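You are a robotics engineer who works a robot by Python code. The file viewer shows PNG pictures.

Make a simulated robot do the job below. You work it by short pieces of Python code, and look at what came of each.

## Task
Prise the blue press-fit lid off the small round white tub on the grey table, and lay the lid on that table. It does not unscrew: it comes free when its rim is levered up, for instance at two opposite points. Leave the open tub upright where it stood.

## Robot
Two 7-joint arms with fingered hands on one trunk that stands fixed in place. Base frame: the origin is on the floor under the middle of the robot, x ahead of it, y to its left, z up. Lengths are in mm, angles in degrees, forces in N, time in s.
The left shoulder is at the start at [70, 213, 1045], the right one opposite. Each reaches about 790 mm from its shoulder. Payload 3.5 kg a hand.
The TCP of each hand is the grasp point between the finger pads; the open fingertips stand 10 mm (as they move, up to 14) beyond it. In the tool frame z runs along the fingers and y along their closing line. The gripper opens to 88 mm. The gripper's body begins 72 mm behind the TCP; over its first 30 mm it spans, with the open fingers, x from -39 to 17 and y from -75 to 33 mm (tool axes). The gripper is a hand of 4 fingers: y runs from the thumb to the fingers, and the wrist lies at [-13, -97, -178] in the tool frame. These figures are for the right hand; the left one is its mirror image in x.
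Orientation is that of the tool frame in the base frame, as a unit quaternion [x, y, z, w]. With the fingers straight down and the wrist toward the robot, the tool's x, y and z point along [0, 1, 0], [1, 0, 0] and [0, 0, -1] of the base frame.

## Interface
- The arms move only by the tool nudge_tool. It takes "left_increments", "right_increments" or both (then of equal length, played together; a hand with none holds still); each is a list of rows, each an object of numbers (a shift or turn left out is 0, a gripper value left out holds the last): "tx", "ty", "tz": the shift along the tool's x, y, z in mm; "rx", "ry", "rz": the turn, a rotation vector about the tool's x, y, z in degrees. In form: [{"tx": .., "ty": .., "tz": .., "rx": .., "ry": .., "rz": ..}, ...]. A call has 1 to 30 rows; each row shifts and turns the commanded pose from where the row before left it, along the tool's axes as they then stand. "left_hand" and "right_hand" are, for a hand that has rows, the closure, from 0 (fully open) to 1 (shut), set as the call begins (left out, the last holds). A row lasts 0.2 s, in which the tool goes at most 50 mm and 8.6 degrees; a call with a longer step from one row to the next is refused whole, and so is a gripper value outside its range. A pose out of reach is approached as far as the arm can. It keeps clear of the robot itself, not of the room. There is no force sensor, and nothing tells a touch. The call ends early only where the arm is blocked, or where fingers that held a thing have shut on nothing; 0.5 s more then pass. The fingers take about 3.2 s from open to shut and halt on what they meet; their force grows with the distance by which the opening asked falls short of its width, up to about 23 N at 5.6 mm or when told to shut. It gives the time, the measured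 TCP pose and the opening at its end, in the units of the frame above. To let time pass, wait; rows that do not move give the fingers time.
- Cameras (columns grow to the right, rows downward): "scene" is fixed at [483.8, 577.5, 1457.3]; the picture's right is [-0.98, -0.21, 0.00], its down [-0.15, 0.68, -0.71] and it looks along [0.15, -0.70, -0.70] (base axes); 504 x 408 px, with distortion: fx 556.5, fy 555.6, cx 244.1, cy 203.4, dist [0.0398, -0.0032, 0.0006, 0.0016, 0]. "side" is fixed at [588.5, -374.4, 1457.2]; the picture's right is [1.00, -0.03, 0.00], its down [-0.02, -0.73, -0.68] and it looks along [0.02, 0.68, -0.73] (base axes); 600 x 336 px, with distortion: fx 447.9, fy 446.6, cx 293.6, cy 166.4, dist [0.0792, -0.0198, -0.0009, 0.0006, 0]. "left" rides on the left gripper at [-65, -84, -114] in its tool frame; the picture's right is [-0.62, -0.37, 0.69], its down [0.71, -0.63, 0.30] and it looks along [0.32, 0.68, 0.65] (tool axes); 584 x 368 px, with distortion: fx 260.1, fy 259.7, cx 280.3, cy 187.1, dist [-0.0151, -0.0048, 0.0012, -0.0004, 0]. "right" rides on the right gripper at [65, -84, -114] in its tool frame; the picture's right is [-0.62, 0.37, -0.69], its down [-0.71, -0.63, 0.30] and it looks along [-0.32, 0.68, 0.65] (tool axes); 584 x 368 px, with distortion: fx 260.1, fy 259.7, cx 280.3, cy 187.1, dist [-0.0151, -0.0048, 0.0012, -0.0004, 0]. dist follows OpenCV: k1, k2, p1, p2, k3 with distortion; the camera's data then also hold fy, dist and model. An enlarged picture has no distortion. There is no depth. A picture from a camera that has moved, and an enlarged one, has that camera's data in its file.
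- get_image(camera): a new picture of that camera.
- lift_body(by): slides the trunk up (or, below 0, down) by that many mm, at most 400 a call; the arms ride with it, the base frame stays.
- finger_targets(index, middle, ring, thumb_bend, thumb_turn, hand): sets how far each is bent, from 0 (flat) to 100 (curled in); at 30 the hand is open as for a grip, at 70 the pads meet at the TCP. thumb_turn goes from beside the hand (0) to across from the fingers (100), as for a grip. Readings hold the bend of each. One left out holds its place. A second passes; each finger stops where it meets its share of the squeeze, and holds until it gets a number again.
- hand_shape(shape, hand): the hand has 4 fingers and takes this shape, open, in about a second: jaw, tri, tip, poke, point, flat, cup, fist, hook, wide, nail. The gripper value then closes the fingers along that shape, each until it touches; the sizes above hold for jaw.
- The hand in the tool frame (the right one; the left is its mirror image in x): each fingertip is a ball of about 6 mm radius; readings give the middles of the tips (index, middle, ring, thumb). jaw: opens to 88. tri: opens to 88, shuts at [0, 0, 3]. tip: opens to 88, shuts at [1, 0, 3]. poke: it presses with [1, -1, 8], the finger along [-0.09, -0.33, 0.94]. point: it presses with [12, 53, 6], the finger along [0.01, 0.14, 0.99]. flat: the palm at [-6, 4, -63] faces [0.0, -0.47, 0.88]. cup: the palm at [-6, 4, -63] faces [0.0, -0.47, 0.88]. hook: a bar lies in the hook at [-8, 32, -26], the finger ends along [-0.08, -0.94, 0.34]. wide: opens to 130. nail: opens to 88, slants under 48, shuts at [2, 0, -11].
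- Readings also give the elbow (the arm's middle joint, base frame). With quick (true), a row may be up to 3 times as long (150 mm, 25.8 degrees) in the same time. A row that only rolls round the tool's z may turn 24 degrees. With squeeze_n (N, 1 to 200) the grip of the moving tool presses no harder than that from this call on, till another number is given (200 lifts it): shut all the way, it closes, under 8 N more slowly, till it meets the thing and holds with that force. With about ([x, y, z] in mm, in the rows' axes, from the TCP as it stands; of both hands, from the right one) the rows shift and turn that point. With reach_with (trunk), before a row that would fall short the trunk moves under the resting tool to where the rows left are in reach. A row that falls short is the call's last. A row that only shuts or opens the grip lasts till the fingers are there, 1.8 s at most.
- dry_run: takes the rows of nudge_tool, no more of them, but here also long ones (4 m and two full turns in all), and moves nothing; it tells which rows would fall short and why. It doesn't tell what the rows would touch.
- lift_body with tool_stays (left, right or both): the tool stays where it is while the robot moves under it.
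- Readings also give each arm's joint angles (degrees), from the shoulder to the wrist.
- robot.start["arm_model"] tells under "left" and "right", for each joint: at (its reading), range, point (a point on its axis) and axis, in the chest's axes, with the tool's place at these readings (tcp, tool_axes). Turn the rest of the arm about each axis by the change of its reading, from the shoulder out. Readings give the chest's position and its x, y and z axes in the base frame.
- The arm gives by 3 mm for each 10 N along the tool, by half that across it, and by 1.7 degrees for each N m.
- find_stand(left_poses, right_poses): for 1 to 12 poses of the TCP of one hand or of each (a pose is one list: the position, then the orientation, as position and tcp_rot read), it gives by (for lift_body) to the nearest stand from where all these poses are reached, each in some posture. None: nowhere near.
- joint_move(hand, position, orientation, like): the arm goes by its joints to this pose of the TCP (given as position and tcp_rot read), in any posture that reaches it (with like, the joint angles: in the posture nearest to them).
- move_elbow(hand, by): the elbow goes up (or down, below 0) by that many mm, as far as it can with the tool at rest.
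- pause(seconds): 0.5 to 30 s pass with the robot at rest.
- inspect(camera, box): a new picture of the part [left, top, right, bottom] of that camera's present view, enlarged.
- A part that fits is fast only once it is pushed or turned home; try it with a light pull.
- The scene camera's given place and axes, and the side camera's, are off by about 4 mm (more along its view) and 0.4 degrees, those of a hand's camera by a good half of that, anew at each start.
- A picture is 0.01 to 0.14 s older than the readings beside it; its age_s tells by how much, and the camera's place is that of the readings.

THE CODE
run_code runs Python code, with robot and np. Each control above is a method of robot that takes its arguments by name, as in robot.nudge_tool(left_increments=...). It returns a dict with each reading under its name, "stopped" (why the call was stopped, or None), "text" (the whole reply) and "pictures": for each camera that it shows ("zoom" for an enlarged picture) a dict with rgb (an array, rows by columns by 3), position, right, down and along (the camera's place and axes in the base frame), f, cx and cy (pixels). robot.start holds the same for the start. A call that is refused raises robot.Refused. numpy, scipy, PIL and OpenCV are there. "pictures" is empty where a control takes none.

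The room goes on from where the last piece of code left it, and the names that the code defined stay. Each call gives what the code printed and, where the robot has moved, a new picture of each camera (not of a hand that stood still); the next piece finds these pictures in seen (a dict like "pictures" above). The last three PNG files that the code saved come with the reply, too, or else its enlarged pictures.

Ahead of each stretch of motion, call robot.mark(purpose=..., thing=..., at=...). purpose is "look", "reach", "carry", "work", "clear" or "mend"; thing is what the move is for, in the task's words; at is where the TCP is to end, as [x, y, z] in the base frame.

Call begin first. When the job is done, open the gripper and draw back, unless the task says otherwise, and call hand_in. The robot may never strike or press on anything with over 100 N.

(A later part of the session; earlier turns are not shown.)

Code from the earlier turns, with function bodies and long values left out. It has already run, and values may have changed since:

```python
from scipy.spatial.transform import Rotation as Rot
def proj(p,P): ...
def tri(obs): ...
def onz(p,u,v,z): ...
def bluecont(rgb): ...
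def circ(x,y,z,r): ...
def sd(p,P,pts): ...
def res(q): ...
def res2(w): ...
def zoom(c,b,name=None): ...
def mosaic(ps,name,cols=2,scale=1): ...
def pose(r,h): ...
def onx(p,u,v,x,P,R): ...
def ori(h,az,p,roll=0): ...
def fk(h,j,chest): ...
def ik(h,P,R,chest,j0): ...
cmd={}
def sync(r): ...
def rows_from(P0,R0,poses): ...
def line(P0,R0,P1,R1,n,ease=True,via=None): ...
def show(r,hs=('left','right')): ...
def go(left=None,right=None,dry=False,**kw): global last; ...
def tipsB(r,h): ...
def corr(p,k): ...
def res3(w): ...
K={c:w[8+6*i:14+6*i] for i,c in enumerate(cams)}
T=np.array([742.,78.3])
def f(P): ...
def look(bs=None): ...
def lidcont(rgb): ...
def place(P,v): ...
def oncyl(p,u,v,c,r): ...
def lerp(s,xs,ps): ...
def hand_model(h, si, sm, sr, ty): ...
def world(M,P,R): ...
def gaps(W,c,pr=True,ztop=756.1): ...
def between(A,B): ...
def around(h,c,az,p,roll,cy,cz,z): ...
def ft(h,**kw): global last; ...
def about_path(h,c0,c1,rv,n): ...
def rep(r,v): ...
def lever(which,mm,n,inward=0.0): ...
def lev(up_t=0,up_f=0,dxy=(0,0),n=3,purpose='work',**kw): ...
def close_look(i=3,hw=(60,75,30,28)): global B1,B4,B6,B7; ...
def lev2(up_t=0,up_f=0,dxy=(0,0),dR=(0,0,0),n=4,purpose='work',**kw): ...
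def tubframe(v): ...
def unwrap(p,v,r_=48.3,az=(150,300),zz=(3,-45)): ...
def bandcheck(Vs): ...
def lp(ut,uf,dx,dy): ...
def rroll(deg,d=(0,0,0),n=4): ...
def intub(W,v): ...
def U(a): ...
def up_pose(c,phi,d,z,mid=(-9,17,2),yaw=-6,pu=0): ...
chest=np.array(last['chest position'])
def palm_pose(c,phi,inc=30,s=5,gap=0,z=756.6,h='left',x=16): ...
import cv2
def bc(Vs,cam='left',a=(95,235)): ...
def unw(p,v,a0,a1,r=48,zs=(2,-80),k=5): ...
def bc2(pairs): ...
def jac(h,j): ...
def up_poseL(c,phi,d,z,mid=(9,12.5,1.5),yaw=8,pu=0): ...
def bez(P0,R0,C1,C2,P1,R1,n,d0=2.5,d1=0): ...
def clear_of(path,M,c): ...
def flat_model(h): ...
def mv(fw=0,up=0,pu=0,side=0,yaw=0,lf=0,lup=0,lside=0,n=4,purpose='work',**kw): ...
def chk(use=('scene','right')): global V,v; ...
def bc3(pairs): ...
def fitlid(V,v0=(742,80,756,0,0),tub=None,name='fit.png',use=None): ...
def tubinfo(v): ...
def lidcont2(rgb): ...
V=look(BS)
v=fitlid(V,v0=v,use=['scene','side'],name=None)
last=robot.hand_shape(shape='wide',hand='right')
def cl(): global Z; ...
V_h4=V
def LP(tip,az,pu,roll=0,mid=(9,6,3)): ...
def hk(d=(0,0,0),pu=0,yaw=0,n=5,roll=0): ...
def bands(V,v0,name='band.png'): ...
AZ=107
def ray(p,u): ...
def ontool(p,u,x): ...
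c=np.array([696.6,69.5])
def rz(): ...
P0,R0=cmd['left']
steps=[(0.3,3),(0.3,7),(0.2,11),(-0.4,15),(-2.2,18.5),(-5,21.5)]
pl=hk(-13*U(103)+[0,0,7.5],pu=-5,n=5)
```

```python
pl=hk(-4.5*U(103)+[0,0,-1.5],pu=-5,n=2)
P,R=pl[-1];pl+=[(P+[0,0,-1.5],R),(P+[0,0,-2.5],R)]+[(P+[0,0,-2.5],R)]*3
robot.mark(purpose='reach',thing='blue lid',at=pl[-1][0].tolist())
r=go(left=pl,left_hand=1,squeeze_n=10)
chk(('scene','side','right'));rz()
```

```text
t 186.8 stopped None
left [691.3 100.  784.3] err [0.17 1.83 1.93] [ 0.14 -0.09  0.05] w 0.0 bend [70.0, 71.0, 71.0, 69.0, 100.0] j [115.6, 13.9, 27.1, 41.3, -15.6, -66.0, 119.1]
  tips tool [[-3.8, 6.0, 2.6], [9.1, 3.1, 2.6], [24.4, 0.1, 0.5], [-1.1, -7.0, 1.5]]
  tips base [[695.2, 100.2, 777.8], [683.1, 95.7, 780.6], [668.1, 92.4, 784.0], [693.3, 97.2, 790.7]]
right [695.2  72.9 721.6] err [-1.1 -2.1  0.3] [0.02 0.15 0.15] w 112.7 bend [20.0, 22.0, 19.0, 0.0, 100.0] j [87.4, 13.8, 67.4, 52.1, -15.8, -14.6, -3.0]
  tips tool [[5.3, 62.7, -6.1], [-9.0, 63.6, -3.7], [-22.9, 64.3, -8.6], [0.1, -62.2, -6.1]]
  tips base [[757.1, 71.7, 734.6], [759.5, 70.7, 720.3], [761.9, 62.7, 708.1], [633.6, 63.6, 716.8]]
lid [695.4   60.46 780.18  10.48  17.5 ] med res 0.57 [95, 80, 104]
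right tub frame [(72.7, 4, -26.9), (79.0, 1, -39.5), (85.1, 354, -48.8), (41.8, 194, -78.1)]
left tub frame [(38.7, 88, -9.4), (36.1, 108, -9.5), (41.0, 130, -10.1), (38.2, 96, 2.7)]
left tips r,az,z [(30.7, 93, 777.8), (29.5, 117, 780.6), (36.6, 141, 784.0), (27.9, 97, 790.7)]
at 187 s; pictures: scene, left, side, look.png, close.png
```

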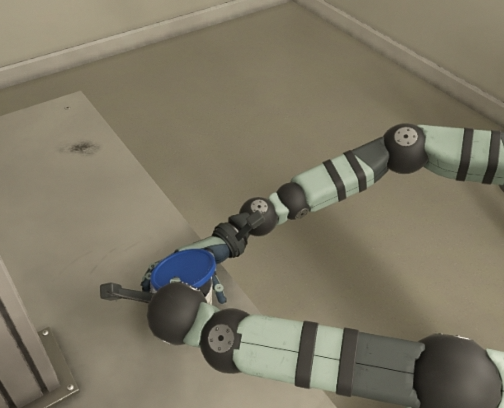

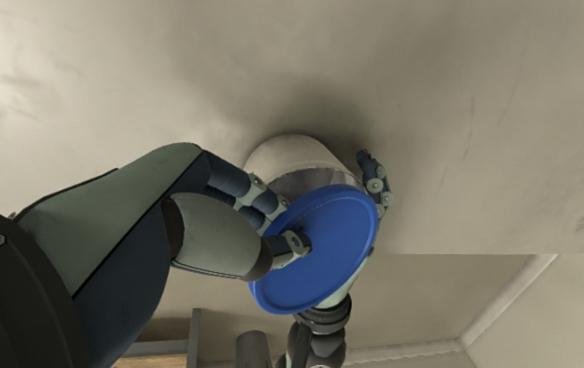

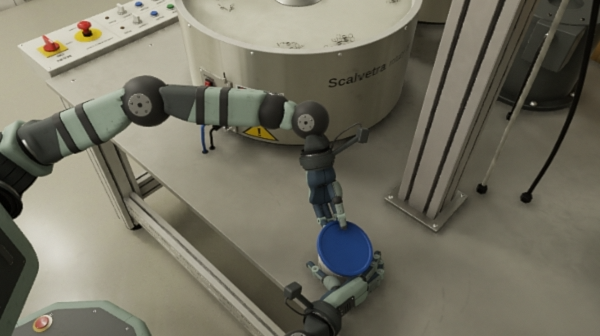

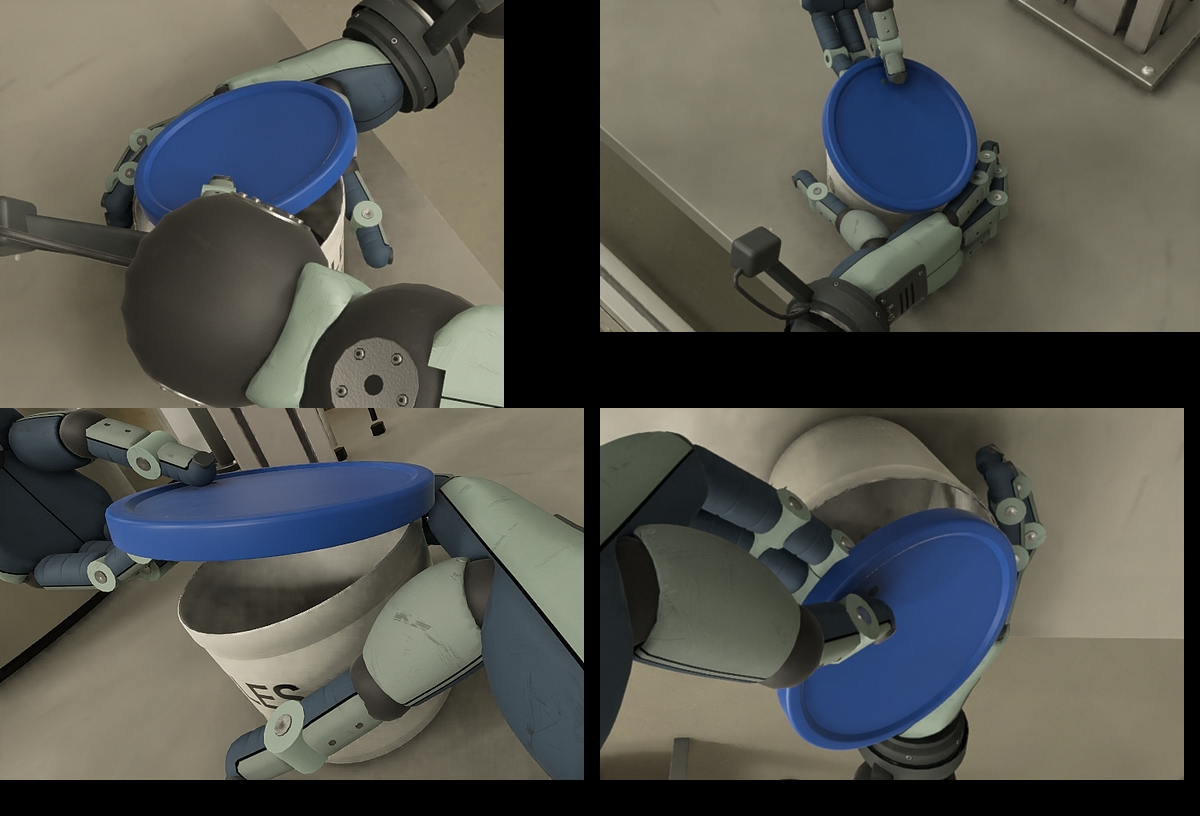

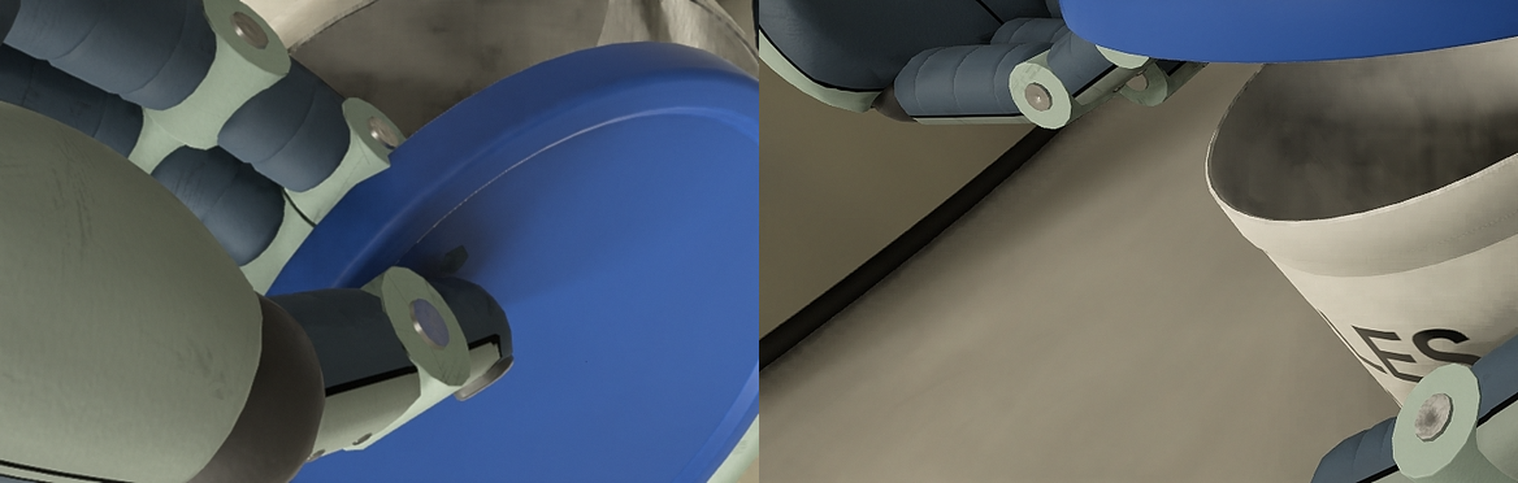

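```python
vlid=v.copy();PL,RL=pose(last,'left')
Rl=Rot.from_rotvec(np.radians([v[3],v[4]-0.5,0])).as_matrix()
lid_c=RL.T@(v[:3]-PL);lid_R=RL.T@Rl;print('lid in tool',lid_c,'normal',lid_R[:,2])
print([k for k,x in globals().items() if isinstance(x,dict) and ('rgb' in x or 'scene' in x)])
p0=robot.start['pictures']['scene']
a=unw(corr(p0,K['scene']),np.r_[T,756.6,0,0],40,200,k=6)
b=unw(corr(V_h4['scene'],K['scene']),np.r_[fitlid(V_h4,v0=(700,58,757,0,0),use=['scene','side'],name=None)],40,200,k=6)
d=unw(corr(V['right'],K['right']),np.r_[c+[1.2,-1.5],756.6,0,0],140,300,k=6)
for im,a0 in((a,40),(b,40),(d,140)):
    for az in range(a0+10,a0+160,10): cv2.putText(im,str(az),(int((az-a0)/160*im.shape[1])-12,14),0,0.4,(255,255,0),1)
mosaic([{'rgb':x} for x in(a,b,d)],'a.png')
```

```text
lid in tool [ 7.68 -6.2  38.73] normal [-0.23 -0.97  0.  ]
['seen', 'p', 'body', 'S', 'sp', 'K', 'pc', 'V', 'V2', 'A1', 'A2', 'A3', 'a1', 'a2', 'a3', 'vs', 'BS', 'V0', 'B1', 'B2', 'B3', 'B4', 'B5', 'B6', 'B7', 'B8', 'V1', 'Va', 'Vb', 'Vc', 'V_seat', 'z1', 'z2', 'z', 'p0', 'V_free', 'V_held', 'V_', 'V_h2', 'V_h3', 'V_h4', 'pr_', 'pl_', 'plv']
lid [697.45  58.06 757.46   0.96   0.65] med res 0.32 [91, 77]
at 187 s; pictures: a.png
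```

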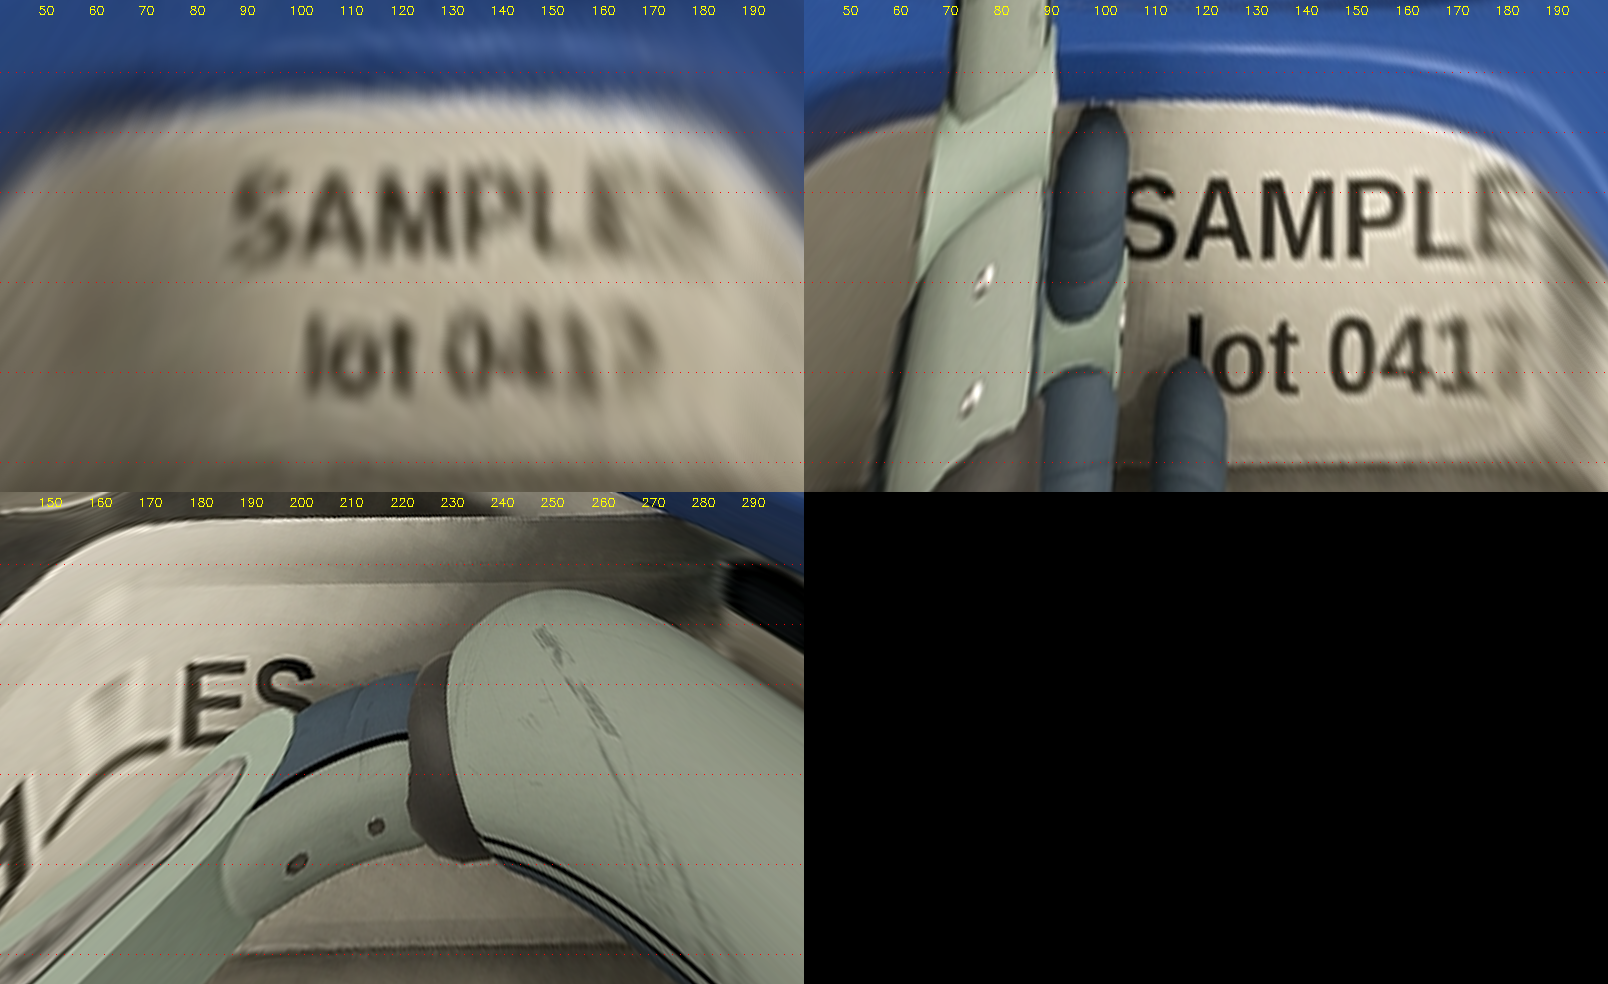

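```python
LIDP=np.array([np.r_[51.9*U(a)[:2],z] for a in range(0,360,6) for z in(0,-9)])
def lidw(P,R): return (LIDP@lid_R.T+lid_c)@R.T+P
bias=np.array([0.2,1.2,1.8])
def touchdown(cen,az,p,roll,h):
    _,R=LP((0,0,0),az,p,roll);W=lidw(np.zeros(3),R);lo=W[W[:,2].argmin()]
    return np.r_[cen,680+h]+51.9*U(az)-lo-bias,R
Pd,Rd=touchdown((622,202),-68,-25,13,7)
P0,R0=cmd['left'];Pa=P0+14*U(112)+[0,0,20];Ra=R0@Rot.from_rotvec([0,0,np.radians(5)]).as_matrix()
p1=line(P0,R0,Pa,Ra,4,via=P0+3*U(112)+[0,0,13])
p2=bez(Pa,Ra,Pa+75*U(119)+[0,0,18],Pd+[0,0,100],Pd,Rd,12,d0=0.01)
j=np.array(last['left_joint angles'])
for P,R in p1+p2:
    W=lidw(P+bias,R);rr=np.hypot(*(W[:,:2]-c).T);dd=np.hypot(np.maximum(rr-48.3,0),np.maximum(W[:,2]-754.5,0))
    j,e=ik('left',P,R,chest,j);print(P.round(),'lid low',W[:,2].min().round(1),'gap to tub',dd.min().round(1),j.round(),round(e,1))
print(go(left=p1+p2,dry=True)['text'])
robot.mark(purpose='carry',thing='blue lid',at=Pd.tolist())
r=go(left=p1)
v=np.r_[Ra@lid_c+Pa+bias,12,13];chk(('side','right'))
PL,RL=pose(last,'left');print('lid in tool',RL.T@(v[:3]-PL),RL.T@Rot.from_rotvec(np.radians([v[3],v[4]-0.5,0])).apply([0,0,1]))
```

```text
[691. 100. 787.] lid low 759.4 gap to tub 5.0 [115.  14.  27.  41. -16. -66. 119.] 0.0
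[689. 103. 794.] lid low 766.3 gap to tub 11.8 [117.  14.  26.  43. -16. -64. 118.] 0.0
[687. 107. 799.] lid low 772.2 gap to tub 17.7 [119.  15.  25.  45. -17. -63. 117.] 0.0
[686. 111. 802.] lid low 775.5 gap to tub 21.0 [120.  15.  24.  47. -18. -62. 117.] 0.0
[680. 121. 805.] lid low 777.5 gap to tub 23.0 [122.  16.  22.  50. -18. -61. 116.] 0.0
[673. 134. 808.] lid low 779.8 gap to tub 25.3 [125.  18.  20.  53. -18. -60. 115.] 0.0
[665. 149. 811.] lid low 781.7 gap to tub 27.2 [128.  19.  17.  57. -19. -60. 114.] 0.0
[656. 165. 813.] lid low 782.2 gap to tub 27.7 [131.  20.  14.  60. -19. -59. 113.] 0.0
[647. 181. 813.] lid low 780.6 gap to tub 26.1 [133.  21.  11.  64. -19. -58. 111.] 0.0
[639. 195. 809.] lid low 775.8 gap to tub 23.1 [135.  22.   8.  67. -19. -56. 110.] 0.0
[633. 208. 802.] lid low 767.1 gap to tub 26.8 [137.  22.   6.  70. -19. -55. 108.] 0.0
[627. 217. 791.] lid low 754.5 gap to tub 32.9 [138.  22.   3.  72. -19. -52. 106.] 0.0
[624. 224. 776.] lid low 738.6 gap to tub 39.9 [138.  22.   1.  75. -19. -50. 104.] 0.0
[621. 228. 759.] lid low 720.5 gap to tub 44.9 [138.  21.   0.  77. -19. -47. 103.] 0.0
[620. 230. 742.] lid low 702.5 gap to tub 47.3 [137.  21.  -1.  78. -19. -44. 102.] 0.0
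[620. 231. 728.] lid low 687.0 gap to tub 48.0 [135.  20.  -1.  79. -19. -42. 101.] 0.0
every row is in reach
left fingertips at the last pose, as now bent (base frame): [[626.0, 234.0, 724.0], [613.0, 228.0, 724.0], [599.0, 225.0, 725.0], [622.0, 227.0, 735.0]]
t 188.1 stopped None
left [687.4 111.6 803.8] err [1.52 0.45 1.43] [-0.04  0.02 -0.01] w 0.0 bend [70.0, 71.0, 72.0, 70.0, 100.0] j [121.1, 15.7, 23.5, 47.7, -17.3, -62.1, 116.5]
  tips tool [[-3.8, 6.0, 2.6], [9.1, 3.1, 2.6], [23.6, -1.4, -0.5], [-1.1, -7.0, 1.5]]
  tips base [[691.8, 111.9, 797.7], [679.4, 107.6, 799.4], [664.6, 105.3, 803.3], [688.8, 108.6, 810.2]]
right [695.3  72.8 721.6] err [-1.  -2.2  0.3] [0.02 0.15 0.15] w 112.6 bend [20.0, 22.0, 19.0, 0.0, 100.0] j [87.3, 13.8, 67.4, 52.1, -15.8, -14.6, -3.0]
  tips tool [[5.3, 62.7, -6.1], [-9.0, 63.6, -3.7], [-22.9, 64.3, -8.6], [0.1, -62.2, -6.1]]
  tips base [[757.2, 71.6, 734.6], [759.6, 70.6, 720.3], [762.0, 62.6, 708.1], [633.7, 63.5, 716.8]]
lid [687.43  72.82 797.48  15.43  16.87] med res 0.4 [80, 83]
right tub frame [(85.7, 350, -38.4), (92.8, 348, -50.6), (100.8, 342, -59.1), (43.6, 228, -87.0)]
left tub frame [(38.3, 82, -8.8), (34.4, 102, -9.6), (39.0, 125, -9.5), (37.9, 91, 2.8)]
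lid in tool [10.96 -4.44 37.47] [-0.27 -0.96  0.08]
at 188 s; pictures: scene, left, side, look.png, close.png
```

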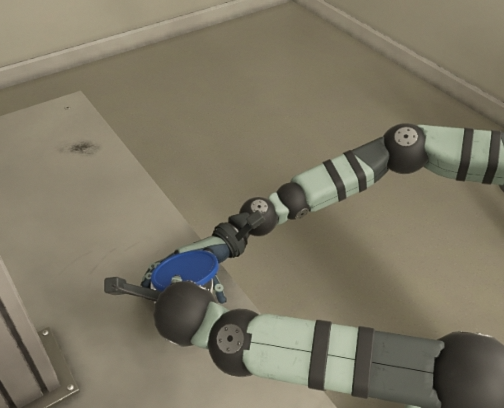

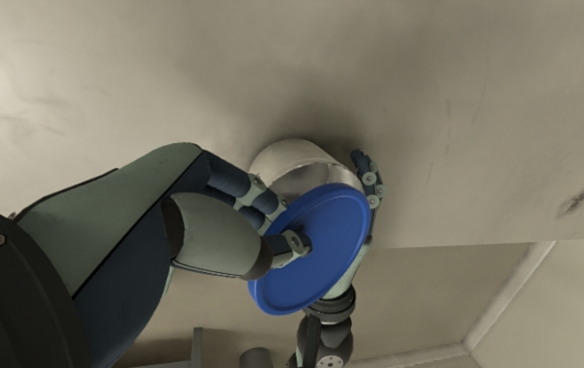

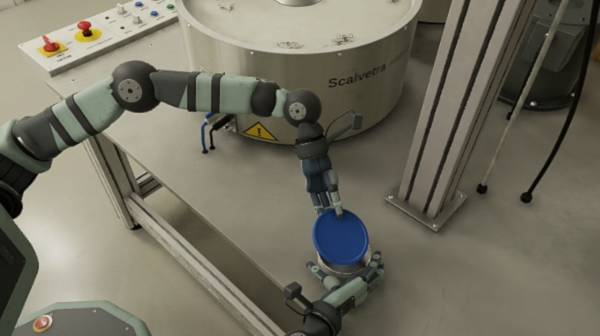

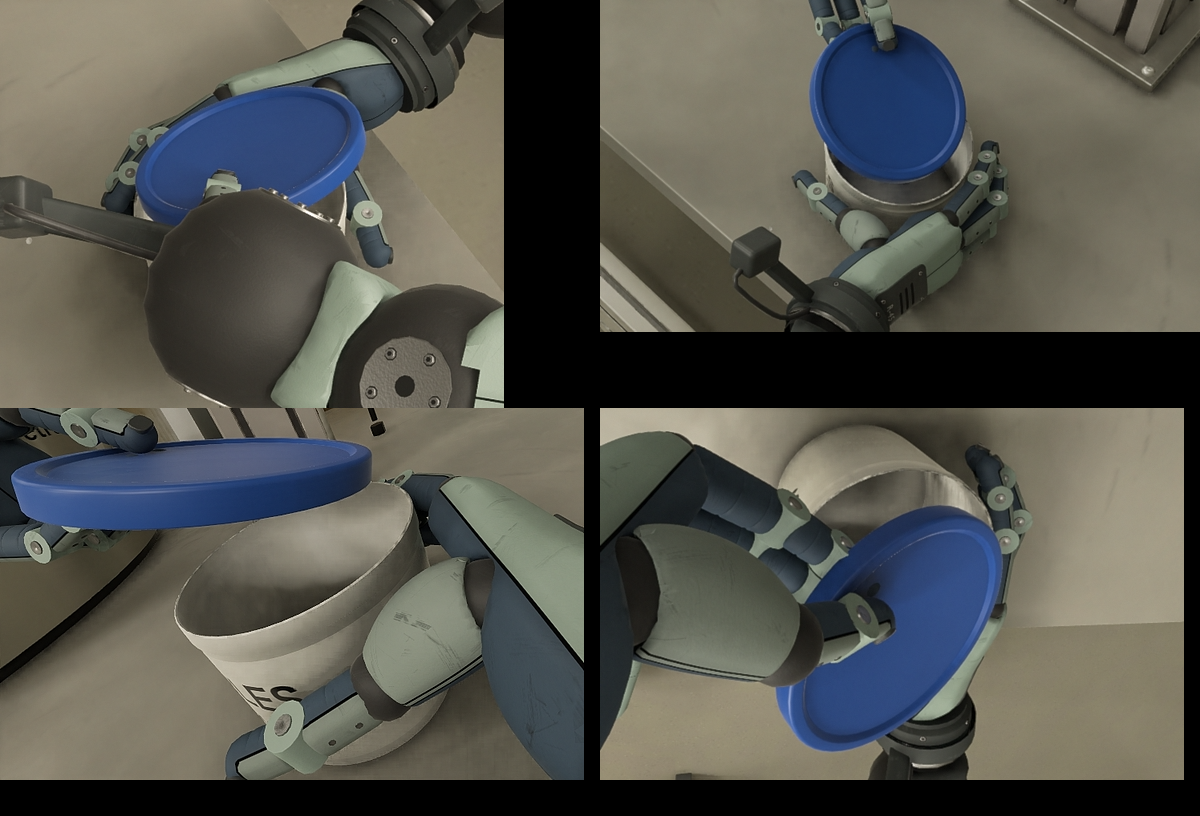

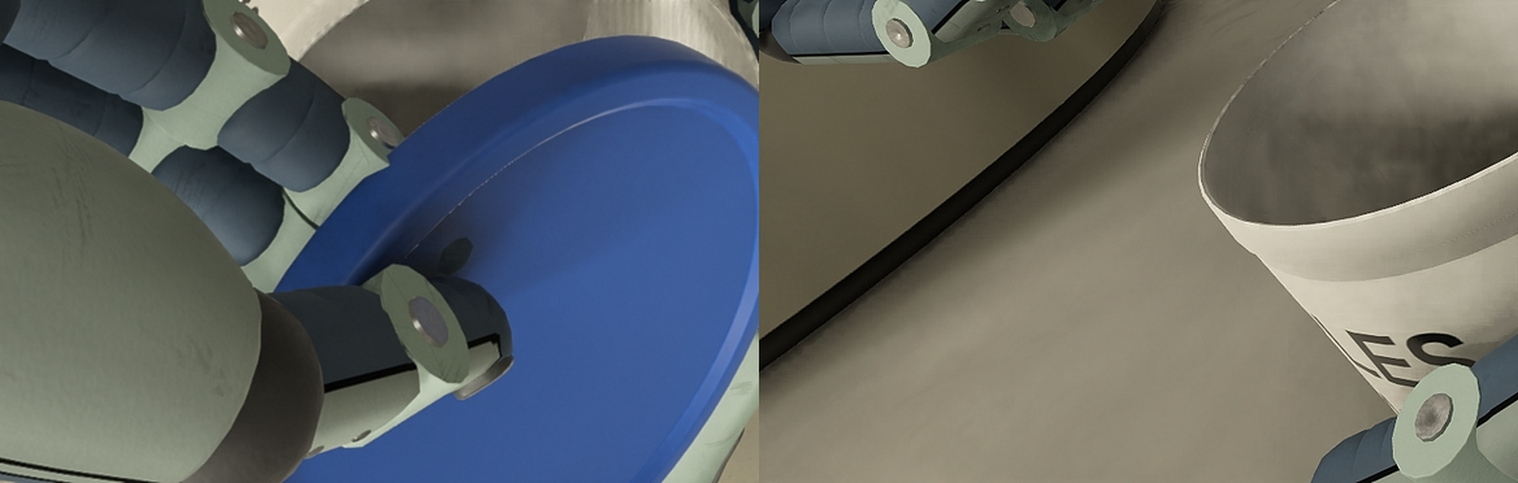

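```python
Rl=Rot.from_rotvec(np.radians([v[3],v[4]-0.5,0])).as_matrix()
lid_c=RL.T@(v[:3]-PL);lid_R=RL.T@Rl
Pd,Rd=touchdown((622,202),-68,-23,14,6)
Pa,Ra=cmd['left']
p2=bez(Pa,Ra,Pa+75*U(119)+[0,0,8],Pd+[0,0,90],Pd,Rd,11,d0=0.01)
g=[]
for P,R in p2:
    W=lidw(P+bias,R);rr=np.hypot(*(W[:,:2]-c).T);g.append(np.hypot(np.maximum(rr-48.3,0),np.maximum(W[:,2]-754.5,0)).min().round(1))
print(Pd,g)
assert min(g)>12
robot.mark(purpose='carry',thing='blue lid',at=Pd.tolist())
r=go(left=p2)
def boxat(cam,P,hw):
    p=robot.get_image(camera=cam)['pictures'][cam];u=proj(p,P)[0];H,W=p['rgb'].shape[:2]
    return [max(0,u[0]-hw),max(0,u[1]-hw),min(W,u[0]+hw),min(H,u[1]+hw)]
def lidchk(v0):
    global V,v
    V=look({'scene':boxat('scene',v0[:3],70),'side':boxat('side',v0[:3],50),'right':boxat('right',v0[:3],70),'left':[190,110,450,340]})
    v=fitlid(V,v0=v0,use=['side','left'],name=None);tubframe(v)
    W=place(LIDP,v);print('lid low',W[W[:,2].argmin()],'high',W[W[:,2].argmax()])
PL,RL=pose(last,'left');nn=RL@lid_R[:,2]
lidchk(np.r_[RL@lid_c+PL,-np.degrees(np.arcsin(nn[1])),np.degrees(np.arcsin(nn[0]))])
```

```text
[618.78 226.19 729.46] [np.float64(15.9), np.float64(16.8), np.float64(17.3), np.float64(16.4), np.float64(13.7), np.float64(21.0), np.float64(29.7), np.float64(38.9), np.float64(44.7), np.float64(47.5), np.float64(48.2)]
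t 191.4 stopped None
left [620.  228.2 732.3] err [1.22 2.01 2.84] [-0.13 -0.14 -0.1 ] w 0.0 bend [70.0, 71.0, 72.0, 70.0, 100.0] j [136.6, 19.8, -4.6, 80.4, -24.9, -39.3, 103.0]
  tips tool [[-3.8, 6.0, 2.6], [10.3, 3.2, 4.3], [22.9, -0.2, -0.2], [0.1, -7.5, 2.4]]
  tips base [[625.0, 229.7, 726.8], [612.1, 223.1, 725.5], [598.5, 222.0, 727.4], [620.1, 222.8, 738.1]]
right [695.2  73.  721.6] err [-1.1 -2.   0.3] [0.02 0.15 0.15] w 112.6 bend [20.0, 22.0, 19.0, 0.0, 100.0] j [87.3, 13.8, 67.4, 52.0, -15.8, -14.7, -3.0]
  tips tool [[5.3, 62.7, -6.1], [-9.0, 63.6, -3.7], [-22.9, 64.3, -8.6], [0.1, -62.2, -6.1]]
  tips base [[757.1, 71.8, 734.6], [759.5, 70.8, 720.3], [761.9, 62.8, 708.1], [633.6, 63.7, 716.8]]
lid [624.45 193.   717.03  25.05  11.2 ] med res 0.57 [87, 98]
right tub frame [(156.2, 322, 90.5), (164.3, 321, 78.6), (175.5, 319, 71.6), (116.9, 272, 55.9)]
left tub frame [(37.4, 90, -6.7), (32.8, 112, -7.4), (39.5, 132, -7.6), (36.4, 101, 5.4)]
lid low [641.49 154.7  685.12] high [605.73 235.08 740.94]
at 191 s; pictures: scene, left, side, look.png
```

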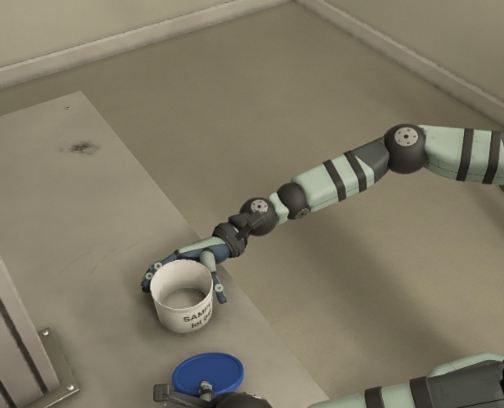

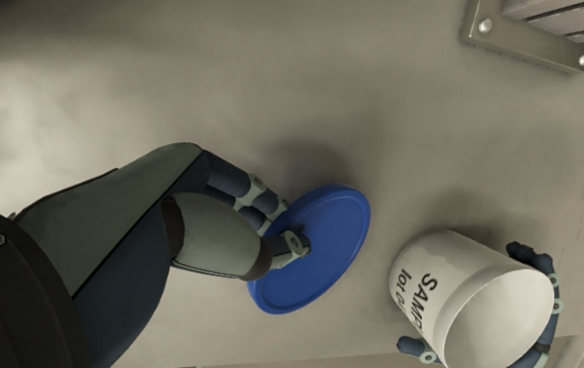

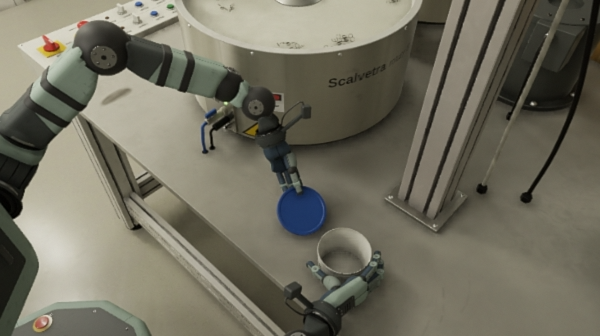

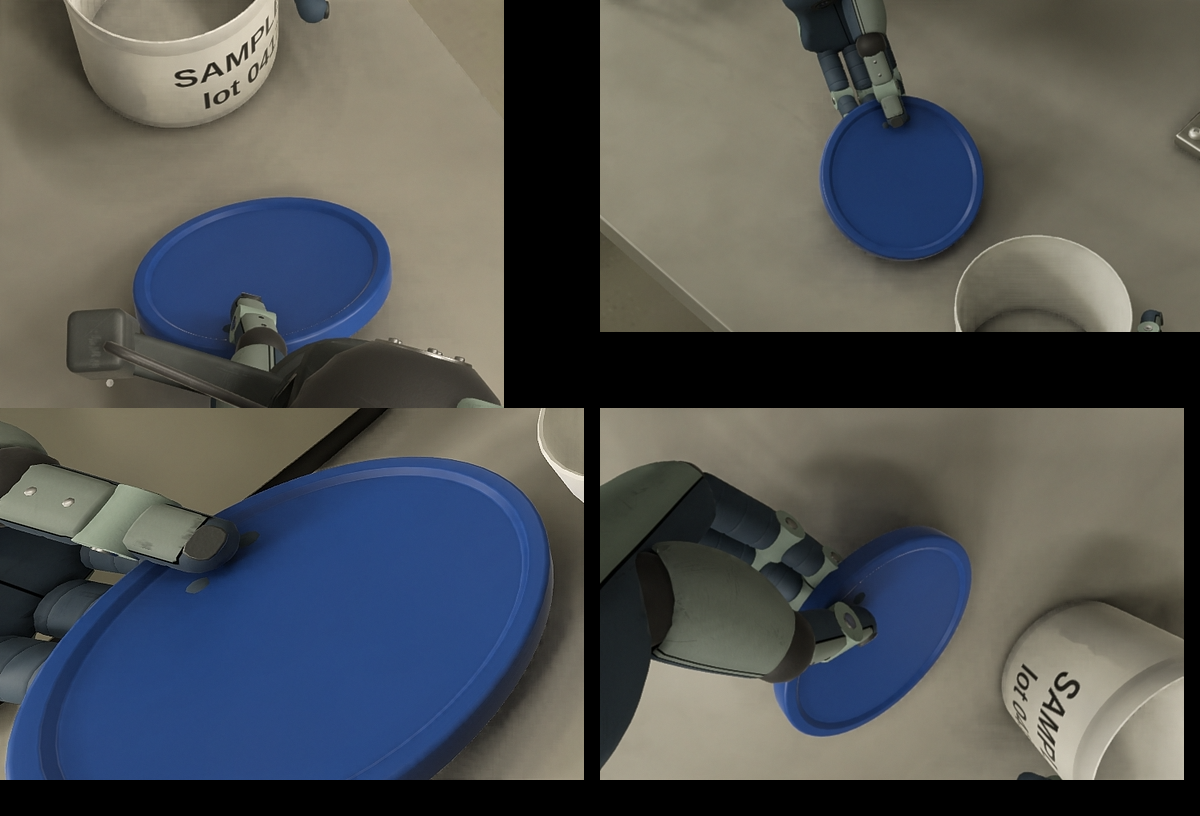

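```python
P0,R0=cmd['left']
tipm=tipsB(last,'left')[1]
P1,R1=LP(np.r_[tipm[:2],690.5]+10*U(112),-68,-50,0,mid=(9,18.5,3));P1=P1-np.array([0.8,1.5,2.3])
robot.mark(purpose='carry',thing='blue lid',at=P1.tolist())
pa=line(P0,R0,P0+[0,0,-8],R0,2)
Q0=pa[-1][0]+R0@np.array([9,18.5,3]);Q1=P1+R1@np.array([9,18.5,3])
pb=[(Q-R@np.array([9,18.5,3]),R) for Q,R in line(Q0,R0,Q1,R1,8)]
d=go(left=pa+pb,dry=True)['text'];print(d);assert 'every row' in d
r=go(left=pa)
if r['stopped'] is None: r=go(left=pb,left_hand=0.8)
lidchk(np.r_[623,201,696,7,3])
```

```text
every row is in reach
left fingertips at the last pose, as now bent (base frame): [[624.0, 228.0, 698.0], [612.0, 220.0, 699.0], [600.0, 216.0, 704.0], [624.0, 218.0, 707.0]]
t 192.1 stopped None
left [619.5 228.  724.7] err [0.72 1.81 3.24] [-0.13 -0.14 -0.1 ] w 0.0 bend [70.0, 71.0, 72.0, 70.0, 100.0] j [135.9, 20.0, -4.8, 80.8, -25.0, -38.3, 102.3]
  tips tool [[-3.8, 6.0, 2.6], [10.3, 3.2, 4.3], [22.9, -0.2, -0.2], [0.1, -7.5, 2.4]]
  tips base [[624.5, 229.5, 719.2], [611.6, 222.9, 717.9], [598.0, 221.8, 719.8], [619.6, 222.6, 730.5]]
right [695.3  73.2 721.5] err [-1.  -1.8  0.2] [0.02 0.15 0.15] w 112.6 bend [20.0, 22.0, 19.0, 0.0, 100.0] j [87.3, 13.8, 67.4, 52.0, -15.8, -14.7, -3.0]
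  tips tool [[5.3, 62.7, -6.1], [-9.0, 63.6, -3.7], [-22.9, 64.3, -8.6], [0.1, -62.2, -6.1]]
  tips base [[757.2, 72.0, 734.5], [759.6, 71.0, 720.2], [762.0, 63.0, 708.0], [633.7, 63.9, 716.7]]
t 194.6 stopped None
left [620.9 224.2 704.8] err [0.39 1.31 2.41] [ 0.01 -0.27  0.19] w 25.6 bend [58.0, 58.0, 58.0, 58.0, 100.0] j [129.5, 3.7, -5.6, 65.7, -10.5, -62.1, 114.9]
  tips tool [[-4.5, 19.5, 2.5], [9.9, 18.8, 3.9], [23.5, 19.4, -0.3], [0.2, -19.5, 1.6]]
  tips base [[620.1, 238.2, 690.3], [607.3, 231.5, 689.7], [593.5, 229.3, 692.4], [626.7, 209.3, 716.1]]
right [695.3  72.8 721.6] err [-1.  -2.2  0.3] [0.02 0.15 0.15] w 112.6 bend [20.0, 22.0, 19.0, 0.0, 100.0] j [87.3, 13.8, 67.4, 52.1, -15.8, -14.7, -3.0]
  tips tool [[5.3, 62.7, -6.1], [-9.0, 63.6, -3.7], [-22.9, 64.3, -8.6], [0.1, -62.2, -6.1]]
  tips base [[757.2, 71.6, 734.6], [759.6, 70.6, 720.3], [762.0, 62.6, 708.1], [633.7, 63.5, 716.8]]
lid [622.61 195.83 698.43   8.89   0.83] med res 0.4 [73, 103]
right tub frame [(178.2, 319, 55.7), (182.2, 319, 41.7), (190.6, 317, 31.0), (128.3, 275, 38.7)]
left tub frame [(40.7, 93, -14.6), (37.1, 114, -14.3), (43.3, 132, -11.3), (16.6, 76, 15.4)]
lid low [627.84 146.23 681.49] high [617.24 246.82 706.49]
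at 195 s; pictures: scene, left, side, look.png
```

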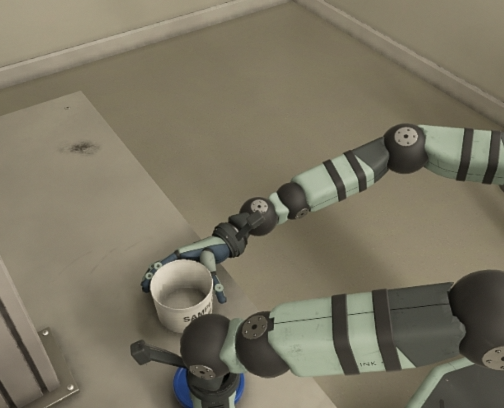

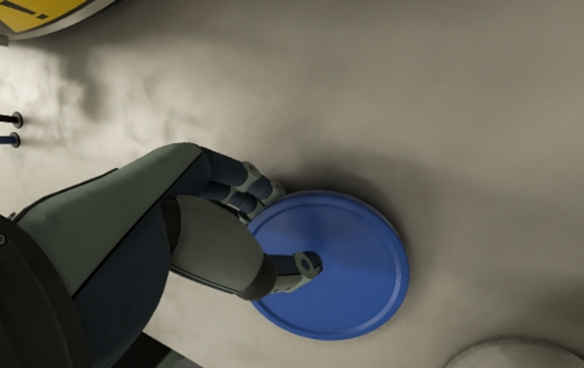

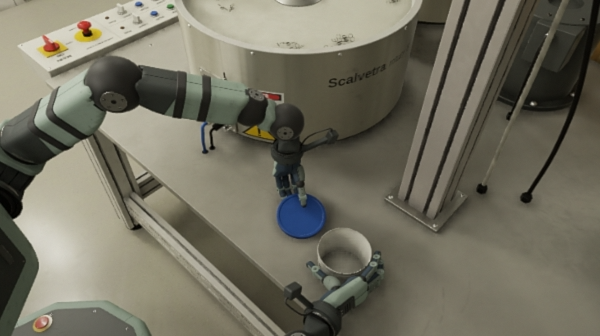

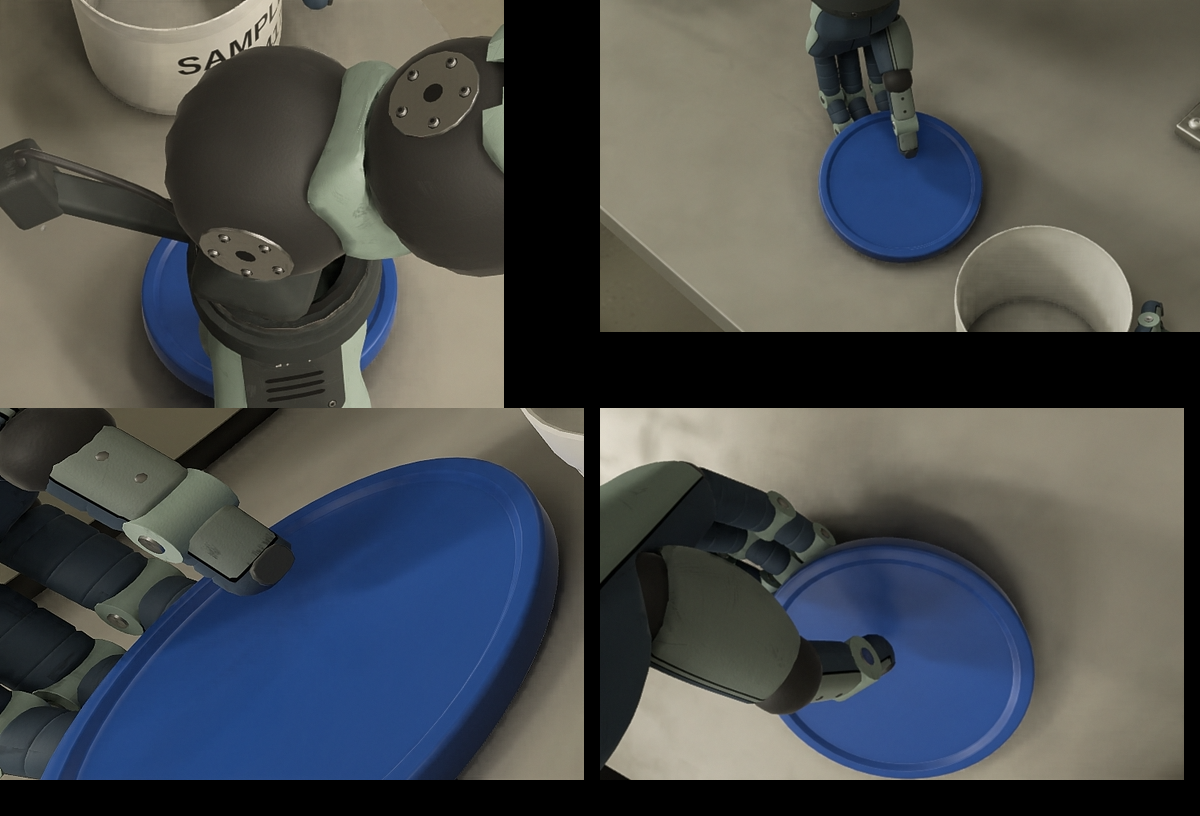

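```python
pl=hk(30*U(112)+[0,0,-1],pu=-4,n=6)
robot.mark(purpose='clear',thing='blue lid',at=pl[-1][0].tolist())
r=go(left=pl)
lidchk(np.r_[621,199,690,0,0])
```

```text
t 196.1 stopped None
left [610.9 252.6 703.4] err [1.25 2.84 2.87] [-0.05 -0.22  0.14] w 25.6 bend [58.0, 58.0, 58.0, 58.0, 100.0] j [130.4, 3.1, -9.5, 67.3, -9.8, -62.6, 112.4]
  tips tool [[-4.5, 19.5, 2.5], [9.9, 18.8, 3.9], [23.5, 19.4, -0.3], [0.2, -19.5, 1.6]]
  tips base [[609.7, 267.5, 689.9], [596.9, 260.8, 689.1], [583.2, 258.4, 692.1], [617.0, 237.0, 713.6]]
right [695.2  72.9 721.6] err [-1.1 -2.1  0.3] [0.02 0.15 0.15] w 112.6 bend [20.0, 22.0, 19.0, 0.0, 100.0] j [87.3, 13.8, 67.4, 52.1, -15.8, -14.7, -3.0]
  tips tool [[5.3, 62.7, -6.1], [-9.0, 63.6, -3.7], [-22.9, 64.3, -8.6], [0.1, -62.2, -6.1]]
  tips base [[757.1, 71.7, 734.6], [759.5, 70.7, 720.3], [761.9, 62.7, 708.1], [633.6, 63.6, 716.8]]
lid [622.32 195.78 691.58  -2.24  -4.59] med res 0.88 [99, 80]
right tub frame [(186.4, 318, 26.0), (187.5, 318, 11.5), (193.6, 316, -1.1), (133.7, 276, 19.0)]
left tub frame [(72.8, 100, 2.2), (69.8, 111, 2.4), (73.6, 122, 6.5), (40.5, 95, 24.0)]
lid low [575.82 216.45 678.  ] high [669.55 174.76 696.2 ]
at 196 s; pictures: scene, left, side, look.png
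```

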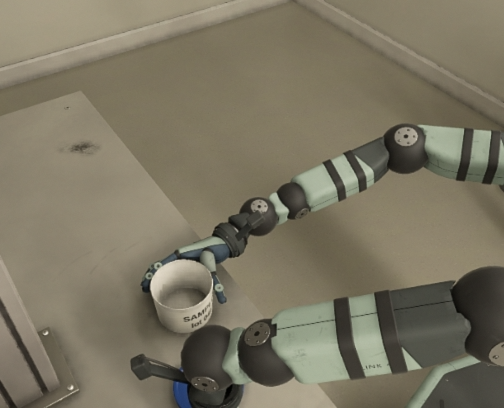

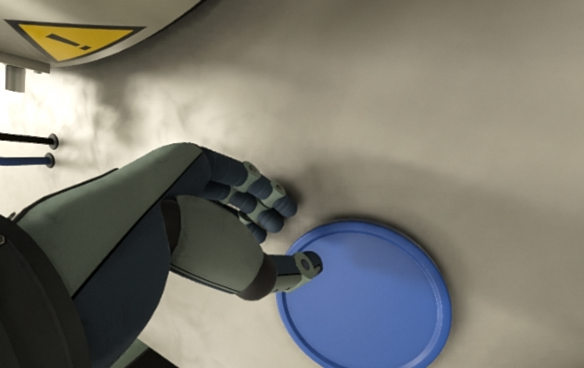

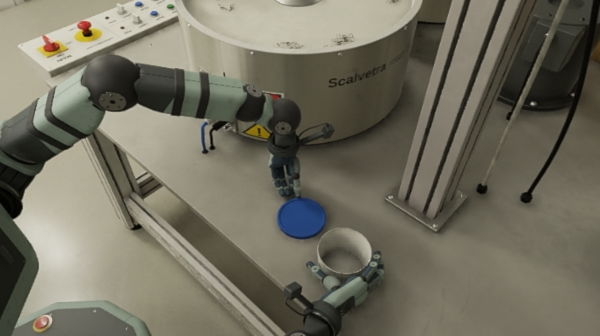

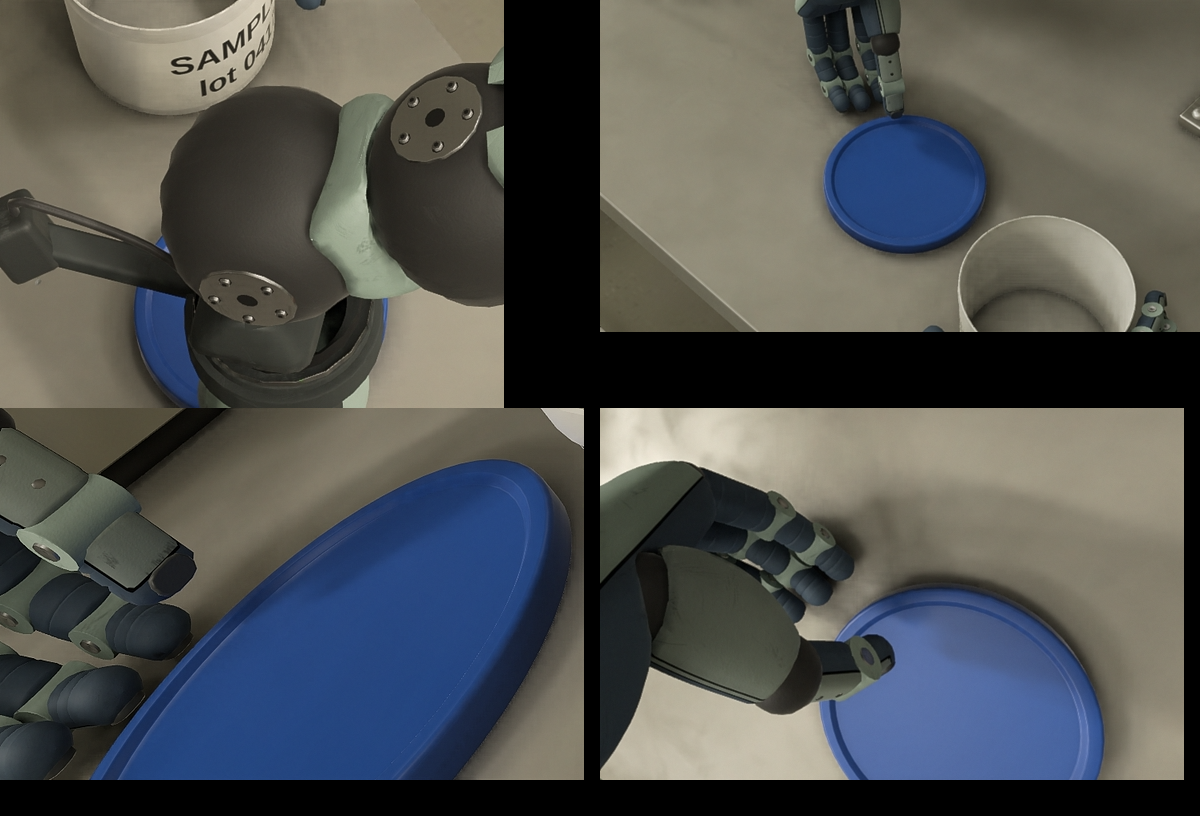

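```python
from scipy.ndimage import map_coordinates, gaussian_filter
from scipy.optimize import minimize
RIM=np.array([U(a) for a in range(0,360,3)])
def fitrim(c0,cams=('scene','side'),name='rim.png'):
    W={k:zoom(k,boxat(k,np.r_[c0,730],{'scene':62,'side':52}[k])) for k in('scene','side')}
    W['right']=zoom('right',[100,100,420,368])
    pc={k:corr(W[k],K[k]) for k in W}
    x=np.r_[c0,754.,0,0.5]
    for sg in(6,3,1.3):
        G={}
        for k in cams:
            g=gaussian_filter(W[k]['rgb'].astype(float).mean(2),0.8);G[k]=gaussian_filter(np.minimum(np.hypot(*np.gradient(g)),8),sg)
        free=[0,1] if sg>2 else [0,1,2,3,4]
        def f(y):
            x_=x.copy();x_[free]=y;return -sum(map_coordinates(G[k],proj(pc[k],place(RIM*48.2,x_))[:,::-1].T,order=1).mean() for k in cams)
        y0=x[free];s=minimize(f,y0,method='Nelder-Mead',options={'initial_simplex':np.vstack([y0,y0+np.eye(len(free))*sg/3])});x[free]=s.x
    ims=[]
    for k in W:
        im=W[k]['rgb'].copy()
        for u in proj(pc[k],place(RIM[::3]*48.2,x)): cv2.circle(im,tuple(int(round(t)) for t in u),1,(255,0,0),-1)
        for u in proj(pc[k],place(RIM[::3]*48.2,np.r_[T,754,0,0.5])): cv2.circle(im,tuple(int(round(t)) for t in u),1,(0,255,0),-1)
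        ims.append({'rgb':im})
    im=unw(pc['scene'],np.r_[x[:2],756.6,0,0],60,190,k=5)
    for az in range(70,190,10): cv2.putText(im,str(az),(int((az-60)/130*im.shape[1])-12,14),0,0.4,(255,255,0),1)
    mosaic(ims+[{'rgb':im}],name);print('rim',x,'from T',x[:2]-T)
    PR,RR=pose(last,'right');f_=RR[:2,2]/np.linalg.norm(RR[:2,2]);d=x[:2]-PR[:2];print('tub in right hand: fwd',(d@f_).round(1),'lat',(d@np.array([f_[1],-f_[0]])).round(1),'az',np.degrees(np.arctan2(f_[1],f_[0])).round(1))
    print('right tips',[(round(float(np.hypot(*(l[:2]-x[:2]))),1),round(float(np.degrees(np.arctan2(l[1]-x[1],l[0]-x[0])))),round(float(l[2]),1)) for l in tipsB(last,'right')])
    return x
x=fitrim(c)
```

```text
rim [696.03  71.17 752.94  -0.02  -0.51] from T [-45.97  -7.13]
tub in right hand: fwd -1.8 lat 0.8 az 91.7
right tips [(61.0, 0, 734.6), (63.5, 0, 720.3), (66.4, -7, 708.1), (62.9, -173, 716.8)]
at 196 s; pictures: rim.png
```

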